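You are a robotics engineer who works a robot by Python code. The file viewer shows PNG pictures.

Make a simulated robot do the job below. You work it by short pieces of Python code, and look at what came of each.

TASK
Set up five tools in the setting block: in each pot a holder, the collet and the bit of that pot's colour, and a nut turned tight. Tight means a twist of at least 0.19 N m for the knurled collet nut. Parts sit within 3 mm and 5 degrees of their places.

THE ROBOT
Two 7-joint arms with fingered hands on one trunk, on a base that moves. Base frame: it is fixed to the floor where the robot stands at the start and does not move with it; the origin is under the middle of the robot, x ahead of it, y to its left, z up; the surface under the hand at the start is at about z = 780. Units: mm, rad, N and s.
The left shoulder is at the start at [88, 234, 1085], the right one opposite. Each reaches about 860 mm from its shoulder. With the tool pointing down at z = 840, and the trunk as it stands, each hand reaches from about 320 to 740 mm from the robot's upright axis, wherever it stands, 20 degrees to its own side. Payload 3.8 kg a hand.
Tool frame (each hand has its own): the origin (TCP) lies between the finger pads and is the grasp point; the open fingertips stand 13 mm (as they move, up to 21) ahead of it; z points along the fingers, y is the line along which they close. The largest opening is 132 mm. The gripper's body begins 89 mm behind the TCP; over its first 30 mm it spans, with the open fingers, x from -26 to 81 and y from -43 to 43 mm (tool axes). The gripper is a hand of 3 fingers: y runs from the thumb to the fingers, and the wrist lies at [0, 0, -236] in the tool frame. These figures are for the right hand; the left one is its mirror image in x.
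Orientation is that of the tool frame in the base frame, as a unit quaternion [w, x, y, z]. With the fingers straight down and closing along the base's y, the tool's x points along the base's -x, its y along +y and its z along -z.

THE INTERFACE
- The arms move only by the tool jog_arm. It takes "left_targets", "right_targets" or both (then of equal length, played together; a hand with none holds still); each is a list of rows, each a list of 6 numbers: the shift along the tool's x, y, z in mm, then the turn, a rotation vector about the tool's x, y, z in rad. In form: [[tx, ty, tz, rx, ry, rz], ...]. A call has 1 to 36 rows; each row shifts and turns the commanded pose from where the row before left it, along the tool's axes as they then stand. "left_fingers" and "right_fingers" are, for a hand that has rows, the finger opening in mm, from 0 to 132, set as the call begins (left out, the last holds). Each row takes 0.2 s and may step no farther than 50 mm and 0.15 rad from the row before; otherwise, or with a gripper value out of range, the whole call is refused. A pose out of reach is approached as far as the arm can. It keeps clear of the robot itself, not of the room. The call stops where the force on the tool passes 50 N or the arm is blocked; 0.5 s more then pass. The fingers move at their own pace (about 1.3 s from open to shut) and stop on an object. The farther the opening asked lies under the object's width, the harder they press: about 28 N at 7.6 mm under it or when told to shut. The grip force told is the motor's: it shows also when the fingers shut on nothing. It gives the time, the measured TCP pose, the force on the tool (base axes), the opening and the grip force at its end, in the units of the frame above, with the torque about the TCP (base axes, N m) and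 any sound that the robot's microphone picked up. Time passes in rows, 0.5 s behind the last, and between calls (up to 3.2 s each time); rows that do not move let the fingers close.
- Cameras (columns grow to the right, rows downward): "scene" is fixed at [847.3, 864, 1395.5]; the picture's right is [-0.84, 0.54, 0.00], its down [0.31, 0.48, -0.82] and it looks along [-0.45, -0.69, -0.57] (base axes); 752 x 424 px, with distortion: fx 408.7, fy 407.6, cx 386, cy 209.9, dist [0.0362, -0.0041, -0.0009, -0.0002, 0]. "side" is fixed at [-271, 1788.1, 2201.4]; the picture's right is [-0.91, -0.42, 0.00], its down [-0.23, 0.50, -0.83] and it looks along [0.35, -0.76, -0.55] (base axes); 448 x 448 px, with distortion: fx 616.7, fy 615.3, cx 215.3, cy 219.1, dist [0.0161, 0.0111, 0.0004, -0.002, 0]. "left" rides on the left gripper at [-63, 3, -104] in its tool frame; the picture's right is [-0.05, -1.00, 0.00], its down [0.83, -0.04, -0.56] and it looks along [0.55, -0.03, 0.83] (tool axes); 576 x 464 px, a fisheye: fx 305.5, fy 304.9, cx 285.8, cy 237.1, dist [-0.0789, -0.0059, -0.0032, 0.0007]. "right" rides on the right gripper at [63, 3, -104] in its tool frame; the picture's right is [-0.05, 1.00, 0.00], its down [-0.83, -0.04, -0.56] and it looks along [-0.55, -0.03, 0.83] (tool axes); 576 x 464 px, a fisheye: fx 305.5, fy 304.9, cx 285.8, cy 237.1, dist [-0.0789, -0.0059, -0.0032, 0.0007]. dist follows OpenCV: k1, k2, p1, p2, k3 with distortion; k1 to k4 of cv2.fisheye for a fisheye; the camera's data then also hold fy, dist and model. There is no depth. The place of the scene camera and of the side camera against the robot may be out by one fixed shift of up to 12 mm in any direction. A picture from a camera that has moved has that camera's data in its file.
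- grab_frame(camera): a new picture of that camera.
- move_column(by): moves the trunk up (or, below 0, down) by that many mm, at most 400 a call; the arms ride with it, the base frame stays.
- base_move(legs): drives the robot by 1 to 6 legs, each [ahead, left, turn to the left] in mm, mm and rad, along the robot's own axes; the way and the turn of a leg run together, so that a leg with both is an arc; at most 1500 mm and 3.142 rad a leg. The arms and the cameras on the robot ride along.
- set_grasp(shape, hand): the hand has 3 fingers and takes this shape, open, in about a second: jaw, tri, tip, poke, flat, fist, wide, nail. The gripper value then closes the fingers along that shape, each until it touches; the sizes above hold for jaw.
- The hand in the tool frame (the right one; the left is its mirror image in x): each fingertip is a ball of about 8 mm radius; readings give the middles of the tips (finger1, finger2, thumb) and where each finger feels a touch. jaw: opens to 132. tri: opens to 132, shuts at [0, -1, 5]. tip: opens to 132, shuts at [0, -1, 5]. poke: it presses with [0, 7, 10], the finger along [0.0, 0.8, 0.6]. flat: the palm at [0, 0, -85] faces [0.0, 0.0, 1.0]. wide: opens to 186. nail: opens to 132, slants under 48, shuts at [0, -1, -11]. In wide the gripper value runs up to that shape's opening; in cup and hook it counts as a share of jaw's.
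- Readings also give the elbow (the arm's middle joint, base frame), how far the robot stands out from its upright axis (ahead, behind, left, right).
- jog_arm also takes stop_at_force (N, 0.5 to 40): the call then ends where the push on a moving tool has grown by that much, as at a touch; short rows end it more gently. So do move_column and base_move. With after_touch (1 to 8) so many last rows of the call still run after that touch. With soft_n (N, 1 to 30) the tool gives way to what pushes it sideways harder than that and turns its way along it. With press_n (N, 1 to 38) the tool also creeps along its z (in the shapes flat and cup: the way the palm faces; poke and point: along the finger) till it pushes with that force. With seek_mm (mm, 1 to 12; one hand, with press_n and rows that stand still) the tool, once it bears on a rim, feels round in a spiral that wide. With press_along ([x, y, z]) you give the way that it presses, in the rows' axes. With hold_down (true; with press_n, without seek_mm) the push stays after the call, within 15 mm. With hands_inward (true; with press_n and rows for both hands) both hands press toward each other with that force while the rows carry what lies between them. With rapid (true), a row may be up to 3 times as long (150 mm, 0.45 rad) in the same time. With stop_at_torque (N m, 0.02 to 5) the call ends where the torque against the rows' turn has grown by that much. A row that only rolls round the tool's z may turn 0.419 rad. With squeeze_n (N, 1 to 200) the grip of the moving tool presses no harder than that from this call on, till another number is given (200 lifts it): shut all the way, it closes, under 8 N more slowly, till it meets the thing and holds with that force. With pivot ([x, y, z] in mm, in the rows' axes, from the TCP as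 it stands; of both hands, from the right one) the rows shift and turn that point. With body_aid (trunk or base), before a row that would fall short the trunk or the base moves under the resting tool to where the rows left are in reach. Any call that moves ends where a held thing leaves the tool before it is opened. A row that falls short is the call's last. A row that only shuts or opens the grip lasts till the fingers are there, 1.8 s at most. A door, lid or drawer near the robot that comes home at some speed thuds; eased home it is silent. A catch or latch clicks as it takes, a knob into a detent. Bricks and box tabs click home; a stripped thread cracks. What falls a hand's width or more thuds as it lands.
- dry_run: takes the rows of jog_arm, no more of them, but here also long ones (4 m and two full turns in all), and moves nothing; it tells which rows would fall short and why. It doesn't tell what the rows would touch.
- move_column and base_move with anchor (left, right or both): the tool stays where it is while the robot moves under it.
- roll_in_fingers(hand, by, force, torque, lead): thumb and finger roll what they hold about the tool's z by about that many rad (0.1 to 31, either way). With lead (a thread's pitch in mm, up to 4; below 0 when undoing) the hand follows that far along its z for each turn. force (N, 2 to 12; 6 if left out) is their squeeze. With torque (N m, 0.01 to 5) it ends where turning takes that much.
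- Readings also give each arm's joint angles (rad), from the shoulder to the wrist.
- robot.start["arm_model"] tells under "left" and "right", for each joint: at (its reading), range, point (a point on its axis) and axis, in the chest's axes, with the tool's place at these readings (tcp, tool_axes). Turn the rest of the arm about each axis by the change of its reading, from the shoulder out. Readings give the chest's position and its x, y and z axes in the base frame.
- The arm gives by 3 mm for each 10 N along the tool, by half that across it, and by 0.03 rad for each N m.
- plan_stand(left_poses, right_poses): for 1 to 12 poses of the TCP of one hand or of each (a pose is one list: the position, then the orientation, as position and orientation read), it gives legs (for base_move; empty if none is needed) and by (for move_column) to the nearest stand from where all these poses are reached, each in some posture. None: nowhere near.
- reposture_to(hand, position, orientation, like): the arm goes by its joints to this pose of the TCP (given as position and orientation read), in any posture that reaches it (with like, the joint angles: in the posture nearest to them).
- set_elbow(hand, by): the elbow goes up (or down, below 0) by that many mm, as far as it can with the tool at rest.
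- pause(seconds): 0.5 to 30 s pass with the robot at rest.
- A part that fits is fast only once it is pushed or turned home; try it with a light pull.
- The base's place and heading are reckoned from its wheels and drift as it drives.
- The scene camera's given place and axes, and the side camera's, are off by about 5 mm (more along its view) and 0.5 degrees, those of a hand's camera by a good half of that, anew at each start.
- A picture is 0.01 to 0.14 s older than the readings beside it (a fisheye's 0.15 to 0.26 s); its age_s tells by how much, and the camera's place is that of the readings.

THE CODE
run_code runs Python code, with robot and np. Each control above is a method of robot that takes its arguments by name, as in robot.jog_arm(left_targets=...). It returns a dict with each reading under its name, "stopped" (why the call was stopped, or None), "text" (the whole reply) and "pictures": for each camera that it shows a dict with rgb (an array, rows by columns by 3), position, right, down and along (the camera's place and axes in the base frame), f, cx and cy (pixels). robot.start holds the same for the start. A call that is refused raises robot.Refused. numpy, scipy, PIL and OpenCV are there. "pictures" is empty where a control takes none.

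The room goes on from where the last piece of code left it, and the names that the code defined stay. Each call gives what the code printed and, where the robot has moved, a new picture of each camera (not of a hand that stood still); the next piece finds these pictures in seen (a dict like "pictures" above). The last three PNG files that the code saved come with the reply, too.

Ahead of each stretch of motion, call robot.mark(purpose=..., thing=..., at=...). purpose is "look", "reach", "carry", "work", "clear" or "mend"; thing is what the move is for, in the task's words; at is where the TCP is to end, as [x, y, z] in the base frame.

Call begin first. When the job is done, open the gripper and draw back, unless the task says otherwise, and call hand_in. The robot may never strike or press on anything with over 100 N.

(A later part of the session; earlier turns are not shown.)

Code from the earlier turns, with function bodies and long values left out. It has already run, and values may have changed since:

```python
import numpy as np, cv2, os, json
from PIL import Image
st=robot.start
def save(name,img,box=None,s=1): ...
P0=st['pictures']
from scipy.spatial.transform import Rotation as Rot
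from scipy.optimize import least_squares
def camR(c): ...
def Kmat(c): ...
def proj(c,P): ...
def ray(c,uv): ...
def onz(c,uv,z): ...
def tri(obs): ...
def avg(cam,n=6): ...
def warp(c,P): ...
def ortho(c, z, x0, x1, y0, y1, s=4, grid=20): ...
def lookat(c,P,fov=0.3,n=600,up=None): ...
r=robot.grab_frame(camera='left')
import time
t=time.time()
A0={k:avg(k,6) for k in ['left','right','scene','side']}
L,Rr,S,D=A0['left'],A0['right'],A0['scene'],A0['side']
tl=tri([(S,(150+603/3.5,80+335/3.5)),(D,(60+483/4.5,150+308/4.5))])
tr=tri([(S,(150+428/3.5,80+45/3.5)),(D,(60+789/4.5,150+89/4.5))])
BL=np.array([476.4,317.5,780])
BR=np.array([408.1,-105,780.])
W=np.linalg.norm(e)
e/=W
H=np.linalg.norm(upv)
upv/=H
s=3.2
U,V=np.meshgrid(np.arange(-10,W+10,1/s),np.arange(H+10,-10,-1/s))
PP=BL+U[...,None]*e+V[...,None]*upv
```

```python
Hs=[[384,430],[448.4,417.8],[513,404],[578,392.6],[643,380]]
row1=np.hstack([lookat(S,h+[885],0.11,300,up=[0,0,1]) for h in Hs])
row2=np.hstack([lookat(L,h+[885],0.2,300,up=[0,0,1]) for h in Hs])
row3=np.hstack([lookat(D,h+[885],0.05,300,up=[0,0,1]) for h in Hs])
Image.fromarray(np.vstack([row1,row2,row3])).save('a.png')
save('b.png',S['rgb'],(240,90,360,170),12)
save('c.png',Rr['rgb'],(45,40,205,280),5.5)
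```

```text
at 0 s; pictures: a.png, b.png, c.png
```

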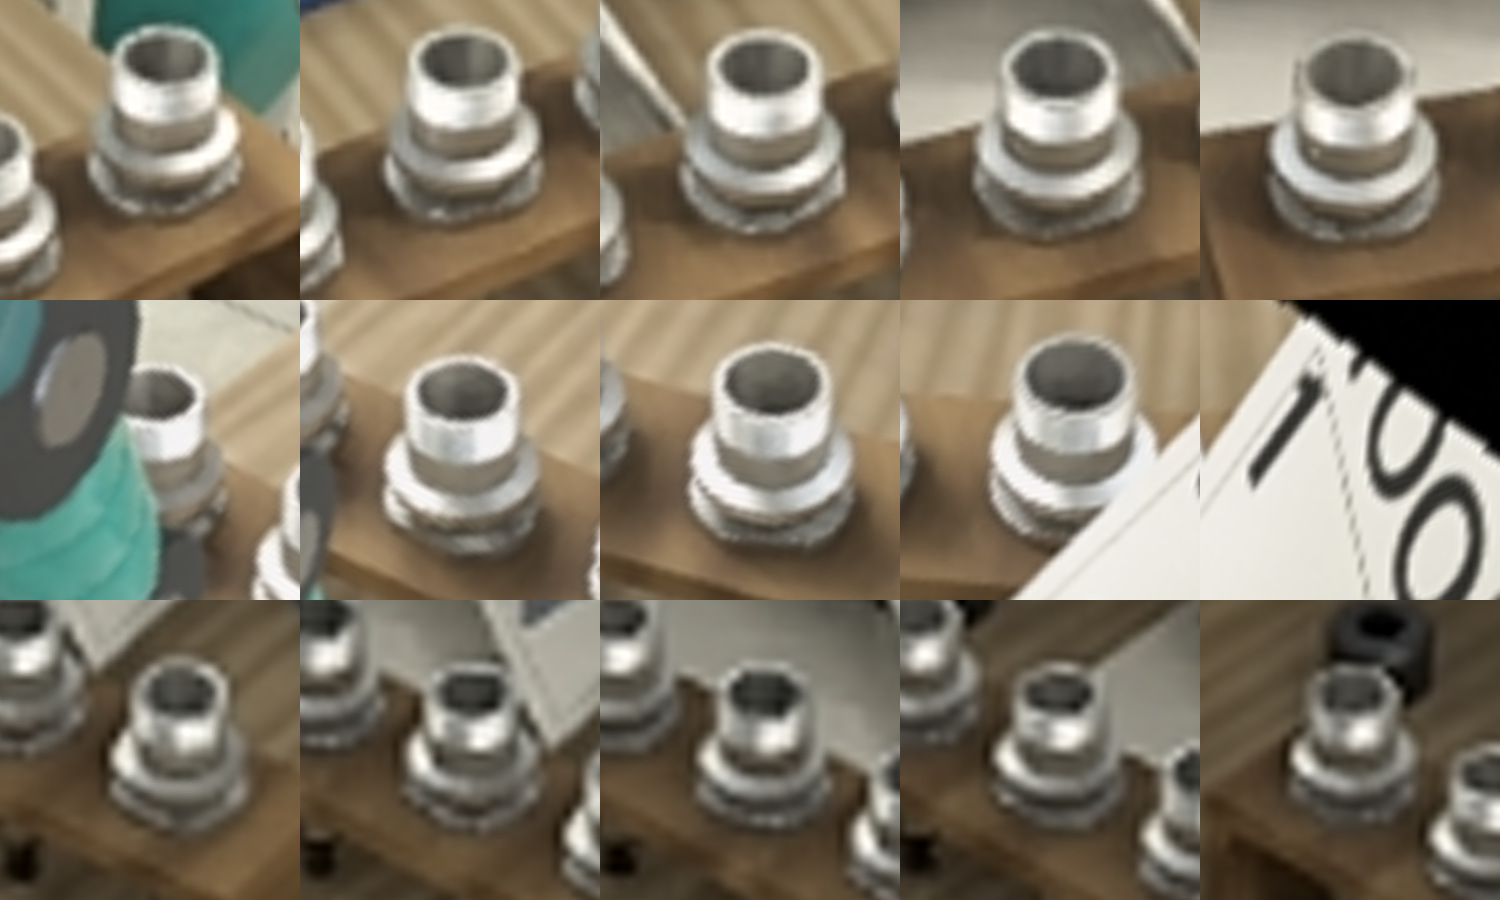

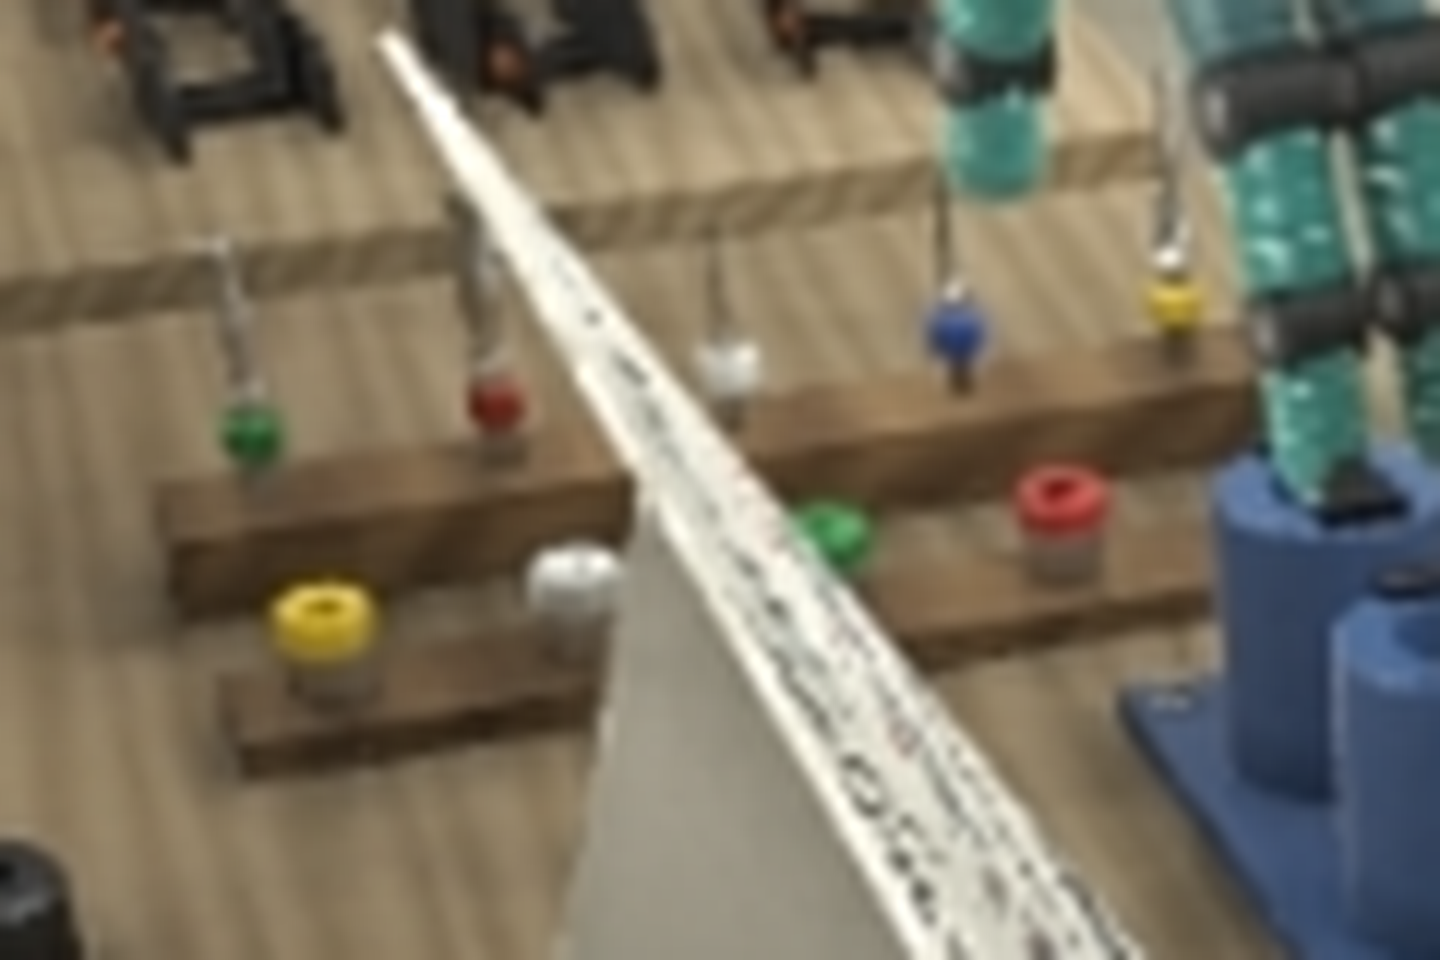

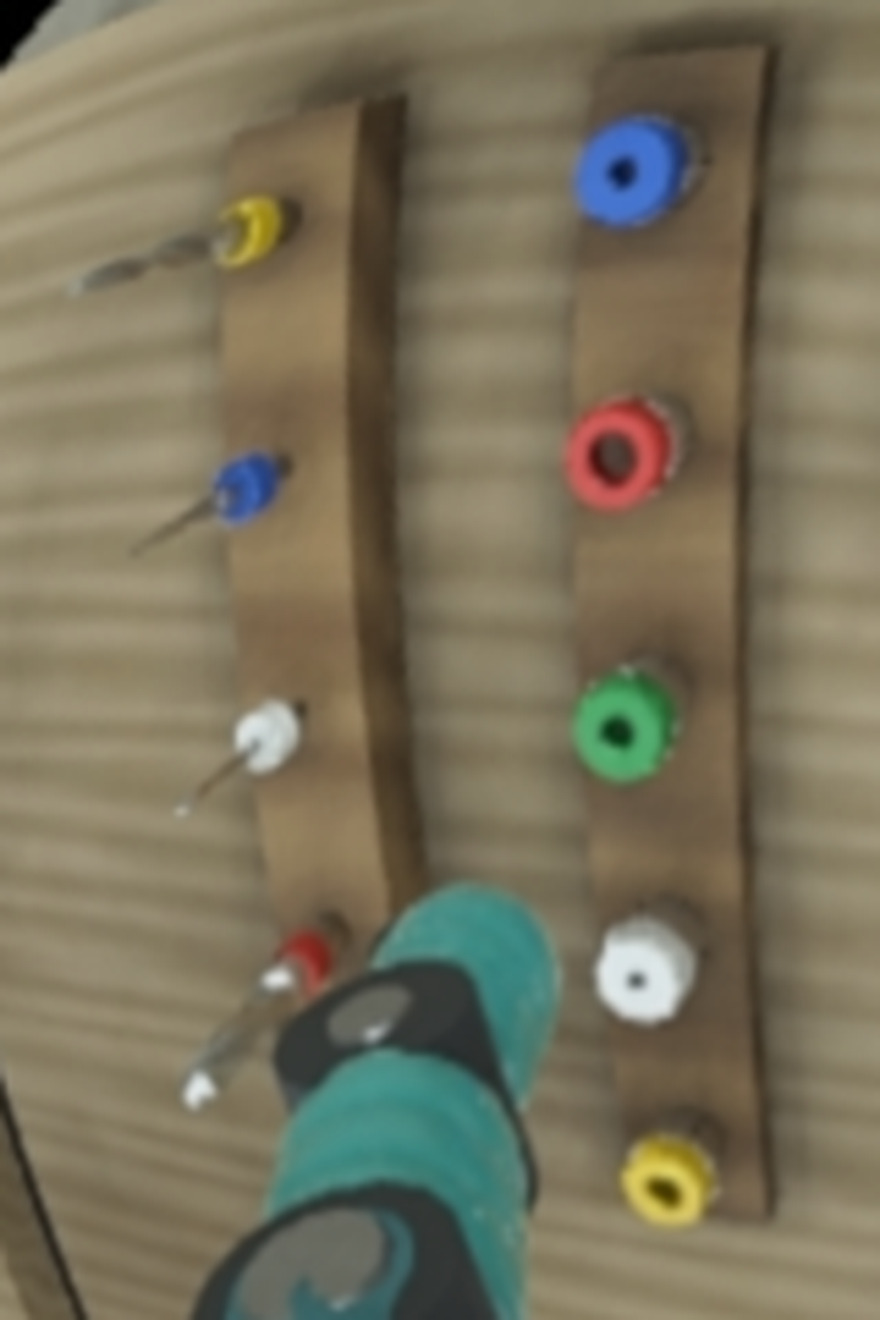

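```python
AM=st['arm_model']
def rv(ax,a): return Rot.from_rotvec(np.array(ax)/np.linalg.norm(ax)*a).as_matrix()
def fk(hand,q,cp,ca):
    m=AM[hand]; R=np.eye(3); t=np.zeros(3); pts=[]
    for i in range(7):
        p=np.array(m['point'][i]); pts.append(R@p+t)
        Ri=rv(m['axis'][i],q[i]-m['at'][i])
        t=R@(p-Ri@p)+t; R=R@Ri
    C=np.array(ca).T; cp=np.array(cp)
    return cp+C@(R@np.array(m['tcp'])+t), C@R@np.array(m['tool_axes']).T, np.array([cp+C@p for p in pts])
def q2R(q): return Rot.from_quat([q[1],q[2],q[3],q[0]]).as_matrix()
def R2q(R):
    x,y,z,w=Rot.from_matrix(R).as_quat(); return [float(w),float(x),float(y),float(z)]
R0=np.diag([-1.,1,-1])
def Rdown(yaw): return rv([0,0,1],yaw)@R0
for h in ['left','right']:
    p,R,pts=fk(h,st[h+'_joint angles'],st['chest position'],st['chest axes']); print(p,st[h+'_position']); print(pts)
def pose(p,yaw): return [float(a) for a in p]+R2q(Rdown(yaw))
ty=-0.166
pots=np.array([[371,186],[355.3,92.5],[339.4,-1],[323.6,-94.6],[308,-188]])
for name,kw in dict(
  Lpots0=dict(left_poses=[pose([*p,z],ty) for p in pots for z in (910,1010)]),
  Lpots180=dict(left_poses=[pose([*p,z],ty+np.pi) for p in pots for z in (910,1010)]),
  Lhold0=dict(left_poses=[pose([*p,z],ty) for p in Hs for z in (895,1010)]),
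  Lhold180=dict(left_poses=[pose([*p,z],ty+np.pi) for p in Hs for z in (895,1010)]),
  Rpots=dict(right_poses=[pose([*p,z],ty) for p in pots for z in (920,1000)]),
  Rcol=dict(right_poses=[pose(p,ty) for p in [[257,-319,815],[525,-365,815],[245,-400,840],[510,-440,840],[678,-185,800],[637,-275,800]]]),
  Lnut=dict(left_poses=[pose(p,ty) for p in [[725,240,800],[810,180,800],[880,370,800]]]),
  ).items():
    r=robot.plan_stand(**kw); print(name,r['text'])
```

```text
[ 501.23  126.96 1069.58] [501.7, 127.0, 1069.5]
[[  59.36  173.9  1064.99]
 [  88.18  233.6  1084.18]
 [ 170.3   279.23 1106.97]
 [ 372.34  361.1  1172.68]
 [ 430.63  295.58 1220.1 ]
 [ 501.29  126.54 1306.03]
 [ 501.26  126.62 1250.93]]
[ 331.48 -169.58 1050.6 ] [330.6, -168.8, 1051.7]
[[  59.36 -173.9  1064.99]
 [  88.3  -234.6  1080.4 ]
 [ 158.72 -299.49 1094.01]
 [ 336.09 -432.67 1145.25]
 [ 351.41 -351.38 1200.93]
 [ 330.9  -169.3  1286.91]
 [ 330.97 -169.44 1231.91]]
Lpots0 legs: [[75.0, -75.0, 0.0]]
by: 0.0
Lpots180 legs: [[75.0, -75.0, 0.0]]
by: 0.0
Lhold0 legs: [[75.0, 75.0, 0.0]]
by: 0.0
Lhold180 legs: [[75.0, 75.0, 0.0]]
by: 0.0
Rpots legs: [[0.0, 75.0, 0.0]]
by: 0.0
Rcol legs: [[75.0, 150.0, 0.0]]
by: -100.0
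Lnut legs: [[150.0, 150.0, 0.0], [0.0, 0.0, -0.524]]
by: 0.0
at 0 s; pictures: scene, side
```

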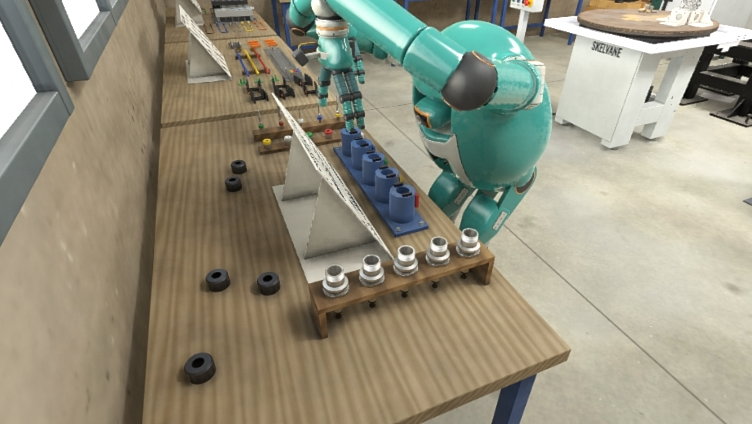

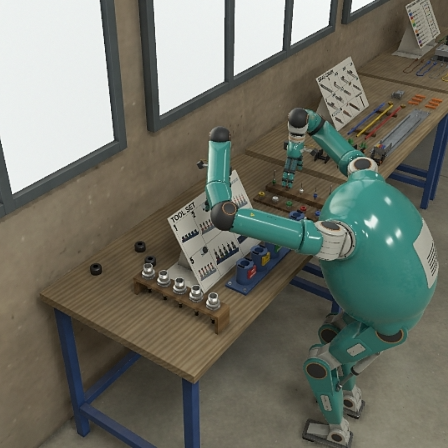

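```python
ST=dict(st)
def upd(r):
    global ST
    if r.get('left_position') is not None: ST=dict(r)
    return r
def cur(h): return np.array(ST[h+'_position'],float), q2R(ST[h+'_orientation'])
def yaw_of(R): 
    M=R@R0.T; return np.arctan2(M[1,0]-M[0,1],M[0,0]+M[1,1])
def rows_from(p,R,poses):
    rows=[]
    for p1,R1 in poses:
        rows.append([float(a) for a in np.r_[R.T@(np.array(p1)-p),Rot.from_matrix(R.T@R1).as_rotvec()]]); p,R=np.array(p1,float),R1
    return rows
U_=np.array([np.cos(ty),np.sin(ty),0]); V_=np.array([-np.sin(ty),np.cos(ty),0]); Z_=np.array([0,0,1.])
def T(u,v,z): return u*U_+v*V_+z*Z_
def iT(p): return np.array([p@U_,p@V_,p[2]])
def dry(h,wps):
    p,R=cur(h); rows=rows_from(p,R,[(np.array(w[:3],float),Rdown(w[3])) for w in wps])
    try:
        r=robot.dry_run(**{h+'_targets':rows}); return r['text']
    except robot.Refused as e: return 'REFUSED '+str(e)
for yw in [ty+np.pi/2,ty]:
    print(yw,dry('left',[[384,430,1000,yw],[384,430,895,yw],[384,430,1010,yw],[371,186,1010,yw],[371,186,905,yw],[371,186,1010,yw],[384,430,1010,yw],[643,380,960,yw],[643,380,895,yw],[643,380,1010,yw],[384,430,1010,yw],[323,-94,1010,yw],[323,-94,905,yw]]))
    print(yw,dry('left',[[384,430,1000,yw],[384,430,895,yw],[384,430,1010,yw],[308,-188,1010,yw],[308,-188,905,yw]]))
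for yw in [ty,ty-np.pi/2]:
    print(yw,dry('right',[[520,-365,950,yw],[520,-365,815,yw],[257,-319,900,yw],[257,-319,815,yw],[257,-319,970,yw],[371,186,970,yw],[371,186,925,yw]]))
    print(yw,dry('right',[[245,-400,950,yw],[245,-400,840,yw],[245,-400,1000,yw],[308,-188,1000,yw],[308,-188,925,yw]]))
    print(yw,dry('right',[[500,-275,950,yw],[637,-275,900,yw],[637,-275,800,yw],[678,-185,900,yw],[678,-185,800,yw]]))
```

```text
1.4047963267948966 left hand would fall short: row 13 (row 13: the arm would meet the other arm; short by 93.0 mm and 0.0 rad; the last pose is in reach with the trunk moved by -100.0 mm; with body_aid the robot looks for a place from which the rows are in reach)
left fingertips at the last pose, as now bent (base frame): [[251.0, -70.0, 900.0], [247.0, -94.0, 900.0], [396.0, -106.0, 901.0]]
1.4047963267948966 left hand would fall short: row 4, 5 (row 4: the arm would meet the other arm; short by 98.0 mm and 0.0 rad; the last pose is in reach with the trunk moved by 100.0 mm; with body_aid the robot looks for a place from which the rows are in reach)
left fingertips at the last pose, as now bent (base frame): [[236.0, -164.0, 900.0], [232.0, -188.0, 900.0], [381.0, -200.0, 901.0]]
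-0.166 left hand would fall short: row 13 (row 13: the arm would meet the other arm; short by 92.0 mm and 0.0 rad; the last pose is in reach with the trunk moved by -100.0 mm; with body_aid the robot looks for a place from which the rows are in reach)
left fingertips at the last pose, as now bent (base frame): [[346.0, -23.0, 900.0], [322.0, -19.0, 900.0], [310.0, -168.0, 901.0]]
-0.166 left hand would fall short: row 4, 5 (row 4: the arm would meet the other arm; short by 96.0 mm and 0.0 rad; the last pose is in reach with the trunk moved by 100.0 mm; with body_aid the robot looks for a place from which the rows are in reach)
left fingertips at the last pose, as now bent (base frame): [[331.0, -117.0, 900.0], [307.0, -113.0, 900.0], [295.0, -262.0, 901.0]]
-0.166 right hand would fall short: row 3, 4, 5, 6, 7 (row 3: joint 2, 4 at its end (1 is at the shoulder); short by 42.0 mm and 0.0 rad; another posture of the arm reaches the last pose; with body_aid the robot looks for a place from which the rows are in reach)
right fingertips at the last pose, as now bent (base frame): [[372.0, 260.0, 919.0], [395.0, 256.0, 919.0], [359.0, 111.0, 920.0]]
-0.166 right hand would fall short: row 2, 3, 5 (row 2: joint 2, 4 at its end (1 is at the shoulder); short by 86.0 mm and 0.0 rad; another posture of the arm reaches the last pose; with body_aid the robot looks for a place from which the rows are in reach)
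right fingertips at the last pose, as now bent (base frame): [[309.0, -114.0, 919.0], [332.0, -118.0, 919.0], [296.0, -263.0, 920.0]]
-0.166 every row is in reach
right fingertips at the last pose, as now bent (base frame): [[679.0, -111.0, 794.0], [702.0, -115.0, 794.0], [666.0, -260.0, 795.0]]
-1.7367963267948965 right hand would fall short: row 3, 4, 5, 6, 7 (row 3: joint 2, 4 at its end (1 is at the shoulder); short by 42.0 mm and 0.0 rad; another posture of the arm reaches the last pose; with body_aid the robot looks for a place from which the rows are in reach)
right fingertips at the last pose, as now bent (base frame): [[446.0, 185.0, 919.0], [442.0, 161.0, 919.0], [297.0, 198.0, 920.0]]
-1.7367963267948965 right hand would fall short: row 2, 3, 5 (row 2: joint 2, 4 at its end (1 is at the shoulder); short by 86.0 mm and 0.0 rad; another posture of the arm reaches the last pose; with body_aid the robot looks for a place from which the rows are in reach)
right fingertips at the last pose, as now bent (base frame): [[383.0, -189.0, 919.0], [379.0, -213.0, 919.0], [234.0, -176.0, 920.0]]
-1.7367963267948965 every row is in reach
right fingertips at the last pose, as now bent (base frame): [[753.0, -186.0, 794.0], [749.0, -210.0, 794.0], [604.0, -173.0, 795.0]]
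at 0 s; pictures: scene, side
```

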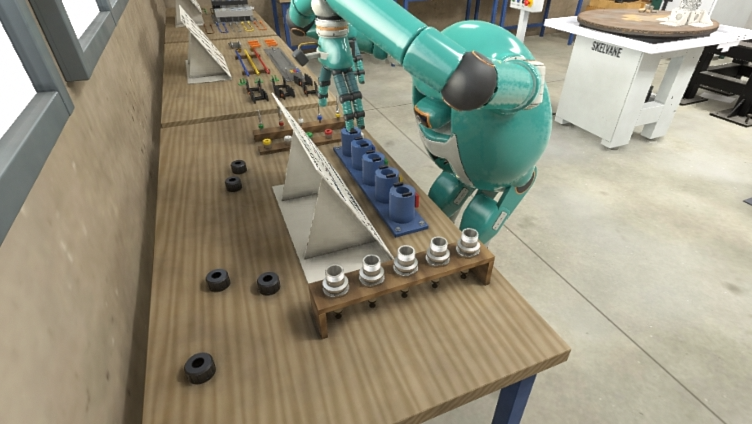

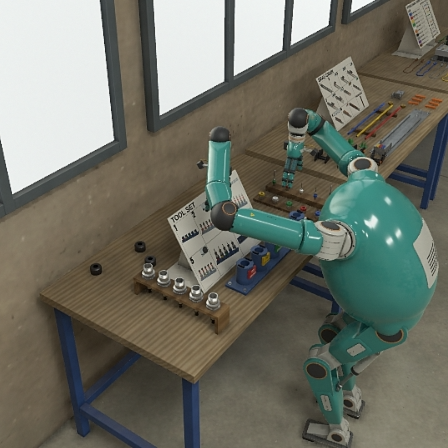

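```python
from scipy.ndimage import map_coordinates, gaussian_filter1d
def gray(c,ch=None):
    im=c['rgb'].astype(np.float32)
    if ch is None: return im@np.array([.3,.59,.11],np.float32)
    if callable(ch): return ch(im)
    return im@np.array(ch,np.float32)
def samp(c,g,P):
    uv=proj(c,P); return map_coordinates(g,[uv[...,1],uv[...,0]],order=1,mode='nearest')
def fitc(c,P,r,pol=1,srch=6,ch=None,arcs=None,dr=2.0,fixr=False,vis=None,axes=None):
    """circle in a level plane; pol=+1: brighter outside. returns centre on that plane, radius, centre pixel, rms"""
    g=cv2.GaussianBlur(gray(c,ch),(0,0),0.5); P=np.array(P,float)
    ang=np.radians(np.arange(0,360,5.))
    if arcs is not None: ang=np.concatenate([np.radians(np.arange(a,b,4.)) for a,b in arcs])
    ex,ey=(np.array([1.,0,0]),np.array([0,1.,0])) if axes is None else axes
    D_=np.cos(ang)[:,None]*ex+np.sin(ang)[:,None]*ey
    mpp=np.linalg.norm(P-c['position'])/c['f']
    if srch>0:
        stp=max(mpp*0.6,0.3); gx=np.arange(-srch,srch+.01,stp); DX,DY=np.meshgrid(gx,gx)
        C=P+DX.reshape(-1,1)*ex+DY.reshape(-1,1)*ey; best=None
        for rr in ([r] if fixr else [r-mpp*.7,r,r+mpp*.7]):
            d=samp(c,g,C[:,None]+D_*(rr+mpp))-samp(c,g,C[:,None]+D_*(rr-mpp))
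            d=np.abs(d) if pol==0 else d*pol
            sc=(np.sign(d)*np.sqrt(np.abs(d))).mean(1); i=sc.argmax()
            if best is None or sc[i]>best[0]: best=(sc[i],C[i],rr)
        P,r=best[1],best[2]
    for it in range(3):
        w=max(dr*mpp,0.8); ts=np.linspace(-w-mpp,w+mpp,61)
        pr=samp(c,g,P+D_[:,None]*(r+ts)[None,:,None])
        gr=gaussian_filter1d(pr,mpp*0.5/(ts[1]-ts[0]),axis=1,order=1); gr=np.abs(gr) if pol==0 else gr*pol
        gr[:,np.abs(ts)>w]=-1e9; k=gr.argmax(1); m=gr[np.arange(len(k)),k]
        ok=(m>0.3*np.median(m))&(np.abs(ts[k])<w*0.95)
        E=(P+D_*(r+ts[k])[:,None])[ok]; e2=np.c_[(E-P)@ex,(E-P)@ey]
        f=lambda x:(np.hypot(e2[:,0]-x[0],e2[:,1]-x[1])-(r if fixr else x[2]))/mpp
        s=least_squares(f,[0,0,r],loss='cauchy',f_scale=0.3); P=P+s.x[0]*ex+s.x[1]*ey
        if not fixr: r=s.x[2]
    rms=1.48*np.median(np.abs(s.fun))
    if vis is not None:
        n=240; h=r*1.9; t=np.linspace(h,-h,n); X,Y=np.meshgrid(t,t,indexing='ij')
        im=warp(c,P+X[...,None]*ex+Y[...,None]*ey).copy()
        for e in E: cv2.circle(im,(int(round((h-(e-P)@ey)/(2*h)*(n-1))),int(round((h-(e-P)@ex)/(2*h)*(n-1)))),1,(255,0,255),-1)
        cv2.circle(im,(n//2,n//2),int(round(r/h*n/2)),(0,255,0),1); vis.append(im)
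    return P,r,proj(c,P),rms
def sheet(ims,name,cols=6):
    ims=list(ims)
    while len(ims)%cols: ims.append(np.zeros_like(ims[0]))
    Image.fromarray(np.vstack([np.hstack(ims[i:i+cols]) for i in range(0,len(ims),cols)])).save(name)
PICS=[]; OBS=[]   # OBS: (picture index, feature, uv, sigma)
def addpic(cam,c): 
    c=dict(c); c['cam']=cam; PICS.append(c); return len(PICS)-1
iL,iR,iS,iD=[addpic(k,A0[k]) for k in ['left','right','scene','side']]
vis=[]
def ob(i,name,uv,z,r,pol=1,sig=0.3,**kw):
    c=PICS[i]; P,rr,u,rms=fitc(c,onz(c,uv,z),r,pol,vis=vis,**kw); OBS.append((i,name,u,sig)); print(c['cam'],name,P,round(rr,2),round(rms,2))
for n,u in zip('RYG',[(545,535),(731,568),(901,598)]): ob(iL,'p'+n,np.array(u)/2.4,868,16,srch=4)
for n,u in zip('RYGBW',[(1286,417),(1196,378),(1061,329),(869,280),(638,246)]): ob(iR,'p'+n,np.array(u)/2.4,868,16,srch=4)
for n,u in zip('RYG',[(883,386),(829,321),(781,266)]): ob(iS,'p'+n,np.array(u)/3.5+[150,80],868,16,srch=4,sig=0.5)
for n,u in zip('234',[(126,441),(122,324),(127,202)]): ob(iL,'h'+n,np.array(u)/2.4,910,13,srch=4)
for n,u in zip('12345',[(1121,535),(1012,565),(897,595),(776,629),(646,663)]): ob(iS,'h'+n,np.array(u)/3.5+[150,80],910,13,srch=4)
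for n,u in zip('12345',[(688,657),(612,622),(537,587),(465,555),(397,522)]): ob(iD,'h'+n,np.array(u)/4.5+[60,150],910,13,srch=4,sig=0.5)
for n,u in zip('12',[(1197,97),(1278,196)]): ob(iL,'n'+n,np.array(u)/2.4,806,9,srch=4,sig=0.5)
for n,u in zip('12',[(683,770),(554,733)]): ob(iR,'n'+n,np.array(u)/2.4,806,9,srch=4,sig=0.5)
for n,u in zip('12345',[(289,349),(308,290),(411,692),(232,683),(168,989)]): ob(iS,'n'+n,np.array(u)/3.5+[150,80],806,9,srch=4,sig=0.5)
for n,u in zip('345',[(405,487),(359,423),(160,523)]): ob(iD,'n'+n,np.array(u)/4.5+[60,150],806,9,srch=4,sig=0.8)
sheet(vis,'a.png')
```

```text
left pR [375.51 190.99 868.  ] 16.08 0.15
left pY [360.62  96.77 868.  ] 15.97 0.29
left pG [345.9    2.85 868.  ] 15.91 0.15
right pR [373.22 181.63 868.  ] 15.54 0.15
right pY [357.11  89.7  868.  ] 15.59 0.15
right pG [340.9   -2.59 868.  ] 15.73 0.14
right pB [324.82 -94.71 868.  ] 15.76 0.15
right pW [ 308.73 -186.85  868.  ] 15.83 0.14
scene pR [352.73 168.85 868.  ] 16.03 0.15
scene pY [335.47  71.73 868.  ] 16.03 0.15
scene pG [318.82 -23.54 868.  ] 16.12 0.17
left h2 [453.01 415.51 910.  ] 12.01 0.15
left h3 [518.71 405.09 910.  ] 12.14 0.15
left h4 [584.37 394.4  910.  ] 12.32 0.15
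scene h1 [372.29 425.61 910.  ] 11.89 0.16
scene h2 [439.   413.46 910.  ] 12.27 0.15
scene h3 [506.08 401.46 910.  ] 12.14 0.15
scene h4 [573.28 389.41 910.  ] 12.37 0.15
scene h5 [640.53 377.51 910.  ] 12.52 0.18
side h1 [374.53 426.22 910.  ] 11.34 0.29
side h2 [441.37 414.52 910.  ] 11.42 0.29
side h3 [508.94 402.08 910.  ] 12.12 0.29
side h4 [574.9  391.01 910.  ] 11.49 0.15
side h5 [641.91 380.05 910.  ] 11.05 0.29
left n1 [ 691.05 -183.32  806.  ] 8.95 0.28
left n2 [ 650.43 -273.59  806.  ] 8.94 0.28
right n1 [ 678.23 -189.68  806.  ] 8.28 0.15
right n2 [ 637.16 -278.32  806.  ] 8.48 0.14
scene n1 [ 668.34 -221.33  806.  ] 8.79 0.24
scene n2 [ 625.66 -314.26  806.  ] 8.49 0.19
scene n3 [720.86 219.93 806.  ] 9.25 0.15
scene n4 [805.14 153.51 806.  ] 9.15 0.13
scene n5 [881.77 348.44 806.  ] 9.32 0.01
side n3 [730.82 222.45 806.  ] 9.04 0.15
side n4 [814.24 157.51 806.  ] 8.61 0.16
side n5 [888.1  348.48 806.  ] 8.98 0.28
at 0 s; pictures: a.png
```

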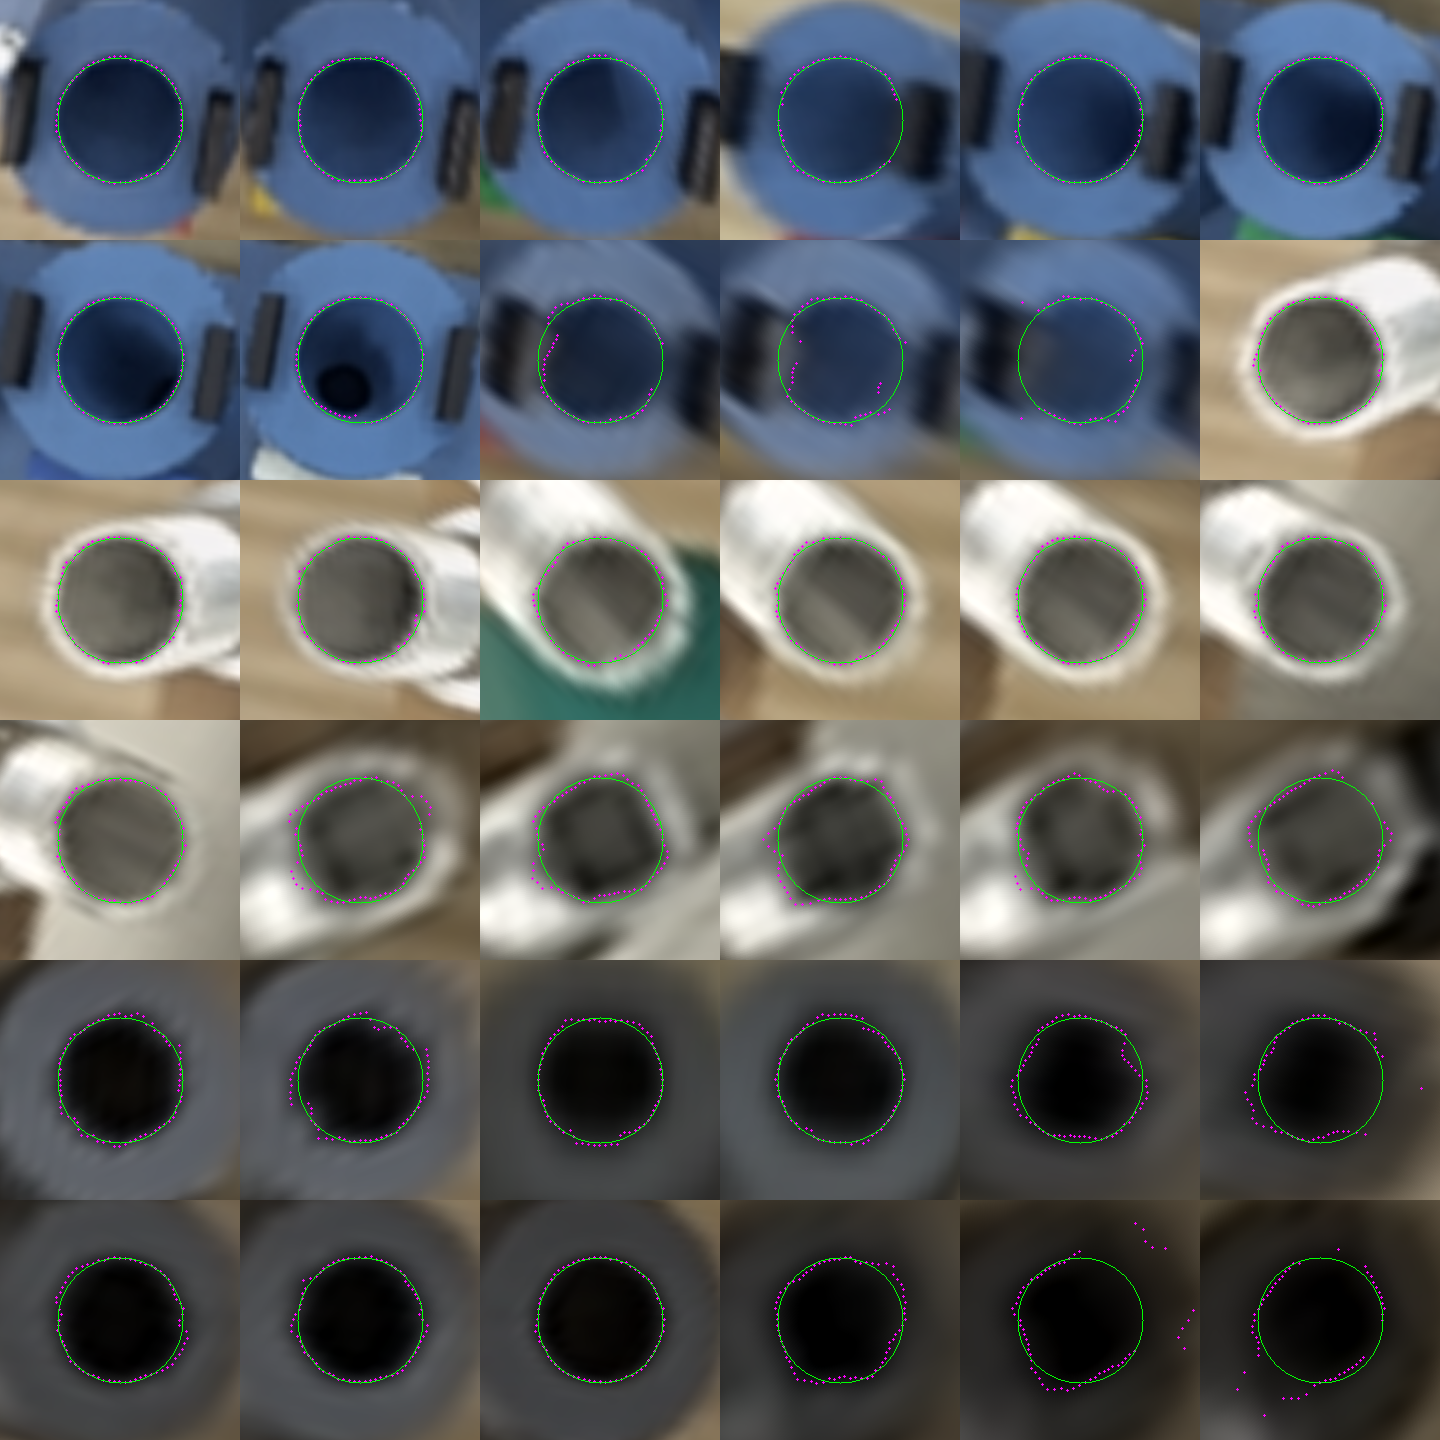

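```python
vis=[]
sat=lambda im: im.max(2)
for n,u in zip('BRGWY',[(380,171),(375,294),(377,414),(386,523),(397,613)]): ob(iR,'c'+n,np.array(u)/2.4,816,dict(B=3,R=6,G=4,W=2,Y=5)[n],srch=3,ch=sat,sig=0.4,dr=1.5)
for n,u in zip('BRG',[(1195,651),(1233,586),(1270,516)]): ob(iL,'c'+n,np.array(u)/2.4,816,dict(B=3,R=6,G=4,W=2,Y=5)[n],srch=3,ch=sat,sig=0.6,dr=1.5)
OBS.append((iS,'cR',np.array([1060,489])/12+[240,90]-0.46,0.6)); OBS.append((iS,'cY',np.array([325,607])/12+[240,90]-0.46,0.6))
OBS.append((iD,'cR',np.array([1094,259])/4.5+[60,150]-0.4,0.8)); OBS.append((iD,'cY',np.array([906,194])/4.5+[60,150]-0.4,0.8))
OBS.append((iD,'pR',np.array([831,505])/4.5+[60,150]-0.4,0.8));OBS.append((iD,'pY',np.array([897,447])/4.5+[60,150]-0.4,0.8))
CORR={k:np.zeros(6) for k in ['left','right','scene','side']}
def corrected(c,x=None,px=None):
    x=CORR[c['cam']] if x is None else x
    R=camR(c); o=np.array(c['position'])+R@x[:3]; R=R@Rot.from_rotvec(x[3:]).as_matrix()
    if px is not None: o=o+px[:3]; R=Rot.from_rotvec(px[3:]).as_matrix()@R
    d=dict(c); d.update(position=o,right=R[:,0],down=R[:,1],along=R[:,2]); return d
F={}
GROUPS=[(['pR','pY','pG','pB','pW'],0.05,0.05),(['h1','h2','h3','h4','h5'],0.1,0.3),(['cB','cR','cG','cW','cY'],0.1,0.4),(['n1','n2','n3','n4','n5'],0.1,None)]
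PRI=[]; PX={}
def BA(verbose=True,pn=(0.4,0.0012)):
    names=sorted({o[1] for o in OBS}); cams=list(CORR); hp=sorted({o[0] for o in OBS if PICS[o[0]]['cam'] in('left','right')})
    for n in names:
        if n not in F:
            oo=[(corrected(PICS[i]),u) for i,m,u,s in OBS if m==n]
            F[n]=tri(oo)[0] if len(oo)>1 else onz(*oo[0],850)
    x0=np.concatenate([CORR[k] for k in cams]+[F[n] for n in names]+[PX.get(i,np.zeros(6)) for i in hp])
    byp={}
    for i,n,u,s in OBS: byp.setdefault(i,[]).append((n,u,s))
    def un(x):
        C={k:x[6*j:6*j+6] for j,k in enumerate(cams)}; o=24
        Fe={n:x[o+3*j:o+3*j+3] for j,n in enumerate(names)}; o+=3*len(names)
        return C,Fe,{i:x[o+6*j:o+6*j+6] for j,i in enumerate(hp)}
    def f(x,rep=False):
        C,Fe,px=un(x); res=[]
        for i,lst in byp.items():
            c=corrected(PICS[i],C[PICS[i]['cam']],px.get(i))
            e=proj(c,np.array([Fe[n] for n,u,s in lst]))-np.array([u for n,u,s in lst])
            if rep: print(i,PICS[i]['cam'],' '.join('%s(%.1f,%.1f)'%(l[0],a,b) for l,(a,b) in zip(lst,e)), px.get(i,np.zeros(6))*[1,1,1,1e3,1e3,1e3])
            res.append((e/np.array([s for n,u,s in lst])[:,None]).ravel())
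        for k in cams: res.append(C[k]/(np.array([2.5]*3+[0.005]*3) if k in('left','right') else np.array([9.]*3+[0.009]*3)))
        for i in hp: res.append(px[i]/np.array([pn[0]]*3+[pn[1]]*3))
        for g,sz,sl in GROUPS:
            if all(n in Fe for n in g):
                A=np.array([Fe[n] for n in g]); res.append((A[:,2]-A[:,2].mean())/sz)
                if sl: res.append((np.diff(A[:,:2],2,axis=0)/sl).ravel())
        for fn in PRI: res.append(np.atleast_1d(fn(Fe,C)))
        return np.concatenate(res)
    s=least_squares(f,x0,loss='soft_l1',f_scale=2.,x_scale='jac',max_nfev=40)
    C,Fe,px=un(s.x); CORR.update(C); F.update(Fe); PX.update(px)
    cov=np.linalg.pinv(s.jac.T@s.jac); sd=np.sqrt(np.diag(cov)); Cs,Fs,_=un(sd)
    if verbose:
        f(s.x,True)
        for k in cams: print(k,C[k]*[1,1,1,1e3,1e3,1e3],Cs[k]*[1,1,1,1e3,1e3,1e3])
        for n in names: print(n,Fe[n],Fs[n])
BA()
```

```text
right cB [ 255.69 -313.23  816.  ] 3.18 0.13
right cR [ 321.74 -324.57  816.  ] 6.19 0.24
right cG [ 387.62 -336.58  816.  ] 3.91 0.18
right cW [ 454.18 -348.59  816.  ] 2.31 0.13
right cY [ 520.24 -359.7   816.  ] 4.65 0.24
left cB [ 263.88 -313.34  816.  ] 2.89 0.18
left cR [ 331.26 -323.97  816.  ] 5.09 0.14
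left cG [ 398.22 -334.8   816.  ] 3.62 0.23
0 left pR(-0.3,-1.4) pY(-0.3,-2.4) pG(-0.0,-3.1) h2(-0.1,1.4) h3(0.0,0.8) h4(0.2,0.2) n1(0.7,1.2) n2(0.5,1.3) cB(1.4,0.6) cR(1.1,1.1) cG(1.0,1.5) [-0.35  0.36  0.11 -1.08 -0.69  0.05]
1 right pR(0.1,-0.6) pY(-0.0,-0.4) pG(-0.0,0.2) pB(0.0,0.7) pW(0.2,1.2) n1(1.0,0.8) n2(0.6,0.5) cB(-0.0,-0.3) cR(-0.4,-0.3) cG(-0.2,-0.3) cW(-0.1,-0.6) cY(-0.3,-0.4) [ 0.17  0.26  0.16  0.12 -0.47  1.36]
2 scene pR(1.8,4.4) pY(1.0,4.0) pG(0.1,3.2) h1(0.1,-0.2) h2(-0.1,-0.1) h3(-0.1,-0.1) h4(-0.1,-0.2) h5(-0.0,-0.2) n1(-0.3,0.5) n2(-0.4,0.2) n3(-0.0,-0.0) n4(-0.1,-0.1) n5(-0.1,-0.0) cR(-0.4,-0.5) cY(-0.2,-0.6) [0. 0. 0. 0. 0. 0.]
3 side h1(-0.1,-0.5) h2(-0.0,-0.4) h3(0.1,-0.1) h4(0.0,-0.2) h5(0.2,-0.2) n3(0.1,0.4) n4(0.1,0.5) n5(0.2,0.5) cR(-0.2,-0.6) cY(-0.0,-0.1) pR(-0.2,3.8) pY(-0.9,3.1) [0. 0. 0. 0. 0. 0.]
left [-3.02  6.07  2.56 -0.93  3.67  8.39] [2.37 3.35 2.26 3.73 3.48 3.94]
right [  1.28   2.31  -6.1   -3.12   5.12 -12.73] [2.33 2.35 3.32 4.14 3.67 4.15]
scene [-2.16  0.32  9.78 -5.88 -1.54 -6.72] [4.6  4.83 5.98 4.47 3.9  3.7 ]
side [-2.25  0.32 15.67 -0.89 -1.23  2.95] [ 7.37  7.07 11.32  3.26  3.32  4.72]
cB [ 257.55 -311.15  826.47] [3.32 3.33 4.6 ]
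cG [ 388.56 -332.86  826.46] [3.24 3.48 4.59]
cR [ 323.   -322.01  826.46] [3.21 3.38 4.59]
cW [ 454.32 -343.59  826.49] [3.41 3.61 4.59]
cY [ 520.23 -354.17  826.48] [3.69 3.78 4.59]
h1 [380.34 427.13 910.71] [3.07 3.32 3.23]
h2 [446.36 415.69 910.68] [3.01 3.26 3.23]
h3 [512.33 404.31 910.7 ] [3.04 3.25 3.23]
h4 [578.25 393.01 910.72] [3.12 3.28 3.23]
h5 [644.18 381.77 910.71] [3.28 3.36 3.23]
n1 [ 679.19 -181.22  815.39] [3.8  3.08 4.23]
n2 [ 638.67 -271.    815.39] [3.78 3.36 4.23]
n3 [725.42 237.26 815.41] [3.64 3.42 4.23]
n4 [807.24 174.02 815.41] [3.97 3.67 4.23]
n5 [880.37 361.56 815.41] [4.4  3.79 4.23]
pB [325.83 -91.07 866.44] [2.92 2.25 3.65]
pG [340.35   3.73 866.45] [2.87 2.17 3.65]
pR [369.4  192.93 866.45] [2.98 2.54 3.65]
pW [ 311.29 -185.97  866.44] [3.05 2.51 3.66]
pY [354.88  98.37 866.46] [2.89 2.27 3.65]
at 0 s; pictures: none, as the robot has not moved
```

```python
for n in sorted(F):
    o={PICS[i]['cam']:(PICS[i],u) for i,m,u,s in OBS if m==n}
    out=[]
    for a,b in [('left','right'),('scene','side'),('left','scene'),('right','scene')]:
        if a in o and b in o:
            p,e=tri([o[a],o[b]]); out.append('%s%s %s e%s'%(a[:2],b[:2],np.round(p,1),e[0]))
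    print(n,' | '.join(out))
BA()
```

```text
cB leri [ 257.4 -318.2  809.7] e[-1.1  0.5]
cG leri [ 393.  -343.6  806.6] e[-1.   0.3]
cR leri [ 325.  -330.7  808.1] e[-1.1  0.4] | scsi [ 314.9 -321.7  833.3] e[0.3 0.6] | lesc [ 352.  -263.3  863. ] e[-2.4  4.7] | risc [ 318.6 -314.2  838.9] e[-0.2  0.4]
cW 
cY scsi [ 514.2 -355.6  833.8] e[0.3 0.6] | risc [ 512.4 -353.8  832.8] e[-1.4  2.6]
h1 scsi [373.9 427.3 911.4] e[0.1 0.1]
h2 scsi [440.6 415.6 911.6] e[0.1 0.2] | lesc [448.  417.3 912.2] e[-1.   4.4]
h3 scsi [507.8 403.9 912.1] e[0.1 0.2] | lesc [514.3 405.2 913.1] e[-1.2  4.2]
h4 scsi [574.3 391.5 911.3] e[0.1 0.3] | lesc [580.1 392.8 913.9] e[-1.2  3.6]
h5 scsi [641.4 380.1 911.3] e[0.2 0.5]
n1 leri [ 693.9 -191.4  794.4] e[-0.7  0.1] | lesc [ 679.  -152.9  842.5] e[ 0.3 -0.2] | risc [ 670.4 -191.2  818. ] e[-1.2  2.4]
n2 leri [ 651.8 -283.6  794.5] e[-0.8  0.1] | lesc [ 641.2 -228.2  848.2] e[ 0.4 -0.1] | risc [ 629.4 -277.5  819.6] e[-1.4  2.7]
n3 scsi [723.4 233.4 817. ] e[0.2 0.4]
n4 scsi [806.  169.2 817.5] e[0.2 0.5]
n5 scsi [881.3 356.4 814.4] e[0.1 0.3]
pB 
pG leri [342.2   0.5 862.6] e[ 0.1 -0.1] | lesc [346.8   9.4 884.1] e[-1.7  6.9] | risc [334.2  -6.6 879.1] e[ 2.1 -3.3]
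pR leri [374.2 190.6 862.7] e[ 1.1 -1.3] | scsi [365.4 186.5 881.6] e[-0.  -0.1] | lesc [375.1 190.5 881.4] e[-1.4  6.3] | risc [365.9 177.3 875.1] e[ 2.1 -2.8]
pW 
pY leri [358.1  95.5 862.7] e[ 0.6 -0.7] | scsi [347.8  91.1 880.5] e[0.1 0.1] | lesc [361.1  99.5 883.2] e[-1.6  6.8] | risc [349.9  84.5 877.4] e[ 2.2 -3. ]
0 left pR(0.0,-0.1) pY(0.0,-0.0) pG(0.0,0.1) h2(-0.1,-0.0) h3(0.0,0.0) h4(0.0,0.0) n1(-0.0,0.0) n2(-0.0,0.0) cB(-0.2,-0.1) cR(-0.1,0.1) cG(-0.0,0.0) [-0.04 -0.04 -0.05 -0.13  0.09 -0.31]
1 right pR(0.0,-0.1) pY(-0.0,-0.1) pG(0.1,0.0) pB(0.0,0.0) pW(-0.0,0.0) n1(-0.0,0.0) n2(-0.0,0.1) cB(0.0,-0.1) cR(-0.2,0.1) cG(0.1,0.2) cW(0.2,-0.1) cY(-0.1,-0.1) [ 0.03  0.03  0.07  0.03 -0.13  0.34]
2 scene pR(-0.0,0.0) pY(0.1,0.1) pG(-0.0,-0.2) h1(0.0,-0.1) h2(-0.0,0.0) h3(-0.0,0.0) h4(0.0,0.1) h5(0.0,0.0) n1(0.0,0.1) n2(0.0,0.0) n3(0.0,-0.0) n4(-0.0,-0.0) n5(0.0,-0.1) cR(0.0,0.1) cY(-0.2,-0.1) [0. 0. 0. 0. 0. 0.]
3 side h1(-0.0,-0.1) h2(-0.0,-0.1) h3(0.1,0.1) h4(-0.1,-0.0) h5(0.1,-0.1) n3(-0.1,0.1) n4(-0.1,0.1) n5(-0.2,0.2) cR(0.2,-0.3) cY(0.2,-0.2) pR(0.2,0.6) pY(-0.4,0.3) [0. 0. 0. 0. 0. 0.]
left [ 1.74  0.31  3.28 -1.79 -1.19  6.69] [2.04 1.96 2.25 3.31 2.91 3.2 ]
right [ 1.25  2.59 -1.71 -2.22  3.98 -5.07] [2.2  2.34 2.01 3.65 3.27 3.07]
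scene [-3.97 10.77 -1.7  -5.69 -2.05 -6.81] [3.79 3.98 4.75 3.61 3.29 3.21]
side [-2.76  1.68 -2.67 -3.25 -3.51  0.55] [7.01 6.85 8.13 3.09 3.13 4.26]
cB [ 258.6  -313.5   815.24] [2.64 3.01 3.38]
cG [ 392.52 -336.36  815.23] [2.52 3.1  3.38]
cR [ 325.54 -324.91  815.23] [2.52 3.04 3.38]
cW [ 459.6  -347.8   815.24] [2.63 3.19 3.38]
cY [ 526.69 -359.17  815.23] [2.84 3.31 3.38]
h1 [382.89 431.74 900.64] [2.48 2.74 2.53]
h2 [449.92 420.29 900.64] [2.39 2.68 2.53]
h3 [516.98 408.84 900.65] [2.37 2.66 2.53]
h4 [584.05 397.4  900.65] [2.41 2.69 2.53]
h5 [651.12 385.96 900.64] [2.5  2.77 2.53]
n1 [ 685.82 -185.91  805.45] [2.81 2.71 3.24]
n2 [ 644.81 -275.91  805.44] [2.81 2.99 3.24]
n3 [733.88 240.4  805.44] [2.78 3.03 3.24]
n4 [816.87 176.37 805.44] [2.97 3.29 3.24]
n5 [890.92 366.49 805.44] [3.3  3.3  3.24]
pB [327.16 -91.92 866.9 ] [2.23 2.1  2.65]
pG [342.88   1.75 866.9 ] [2.19 2.01 2.65]
pR [374.33 189.09 866.9 ] [2.25 2.16 2.65]
pW [ 311.43 -185.59  866.9 ] [2.32 2.3  2.65]
pY [358.6   95.42 866.9 ] [2.19 2.03 2.65]
at 0 s; pictures: none, as the robot has not moved
```

```python
ty=-0.168
U_=np.array([np.cos(ty),np.sin(ty),0]); V_=np.array([-np.sin(ty),np.cos(ty),0])
S2=avg('scene',16); PICS[iS]['rgb']=S2['rgb']
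def cc(i): return corrected(PICS[i],None,PX.get(i))
def elev(c,P,w=35,z0=-70,z1=15,s=8,grid=True):
    # picture on the upright plane through P that faces the camera
    a=np.array(P,float)-c['position']; a[2]=0; a/=np.linalg.norm(a); r=np.cross(a,Z_)
    X,Zz=np.meshgrid(np.arange(-w,w,1/s),np.arange(z1,z0,-1/s))
    im=warp(c,np.array(P)+X[...,None]*r+Zz[...,None]*Z_).copy()
    if grid:
        for z in range(int(np.ceil(z0/10)*10),int(z1),10):
            k=int((z1-z)*s); cv2.line(im,(0,k),(8,k),(255,0,0),1); cv2.putText(im,str(z),(10,k+4),0,0.4,(255,255,0),1)
        for x in range(-int(w//10*10),int(w),10):
            k=int((x+w)*s); cv2.line(im,(k,0),(k,8),(255,0,0),1)
    return im
def topv(c,P,h=35,s=4.2,yaw=None):
    e1,e2=(U_,V_) if yaw is None else (np.array([np.cos(yaw),np.sin(yaw),0]),np.array([-np.sin(yaw),np.cos(yaw),0]))
    t=np.arange(h,-h,-1/s); X,Y=np.meshgrid(t,t,indexing='ij')
    return warp(c,np.array(P)+X[...,None]*e1+Y[...,None]*e2).copy()
def circ(im,r,s,col=(0,255,0),d=(0,0)):
    n=im.shape[0]; cv2.circle(im,(int((n/2-d[1]*s)*16),int((n/2-d[0]*s)*16)),int(r*s*16),col,1,cv2.LINE_AA,4); return im
Image.fromarray(np.hstack([elev(cc(iS),F['h5'],z0=-90,z1=25,s=7),elev(cc(iL),F['h3'],z0=-90,z1=25,s=7),elev(cc(iD),F['h1'],z0=-120,z1=-5,s=7)])).save('a.png')
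ims=[]
for i in (iS,iL,iD):
    for n in '12345': ims.append(circ(topv(cc(i),F['h'+n]-[0,0,46]),23,4.2))
sheet(ims,'b.png',5)
```

```text
at 0 s; pictures: a.png, b.png
```

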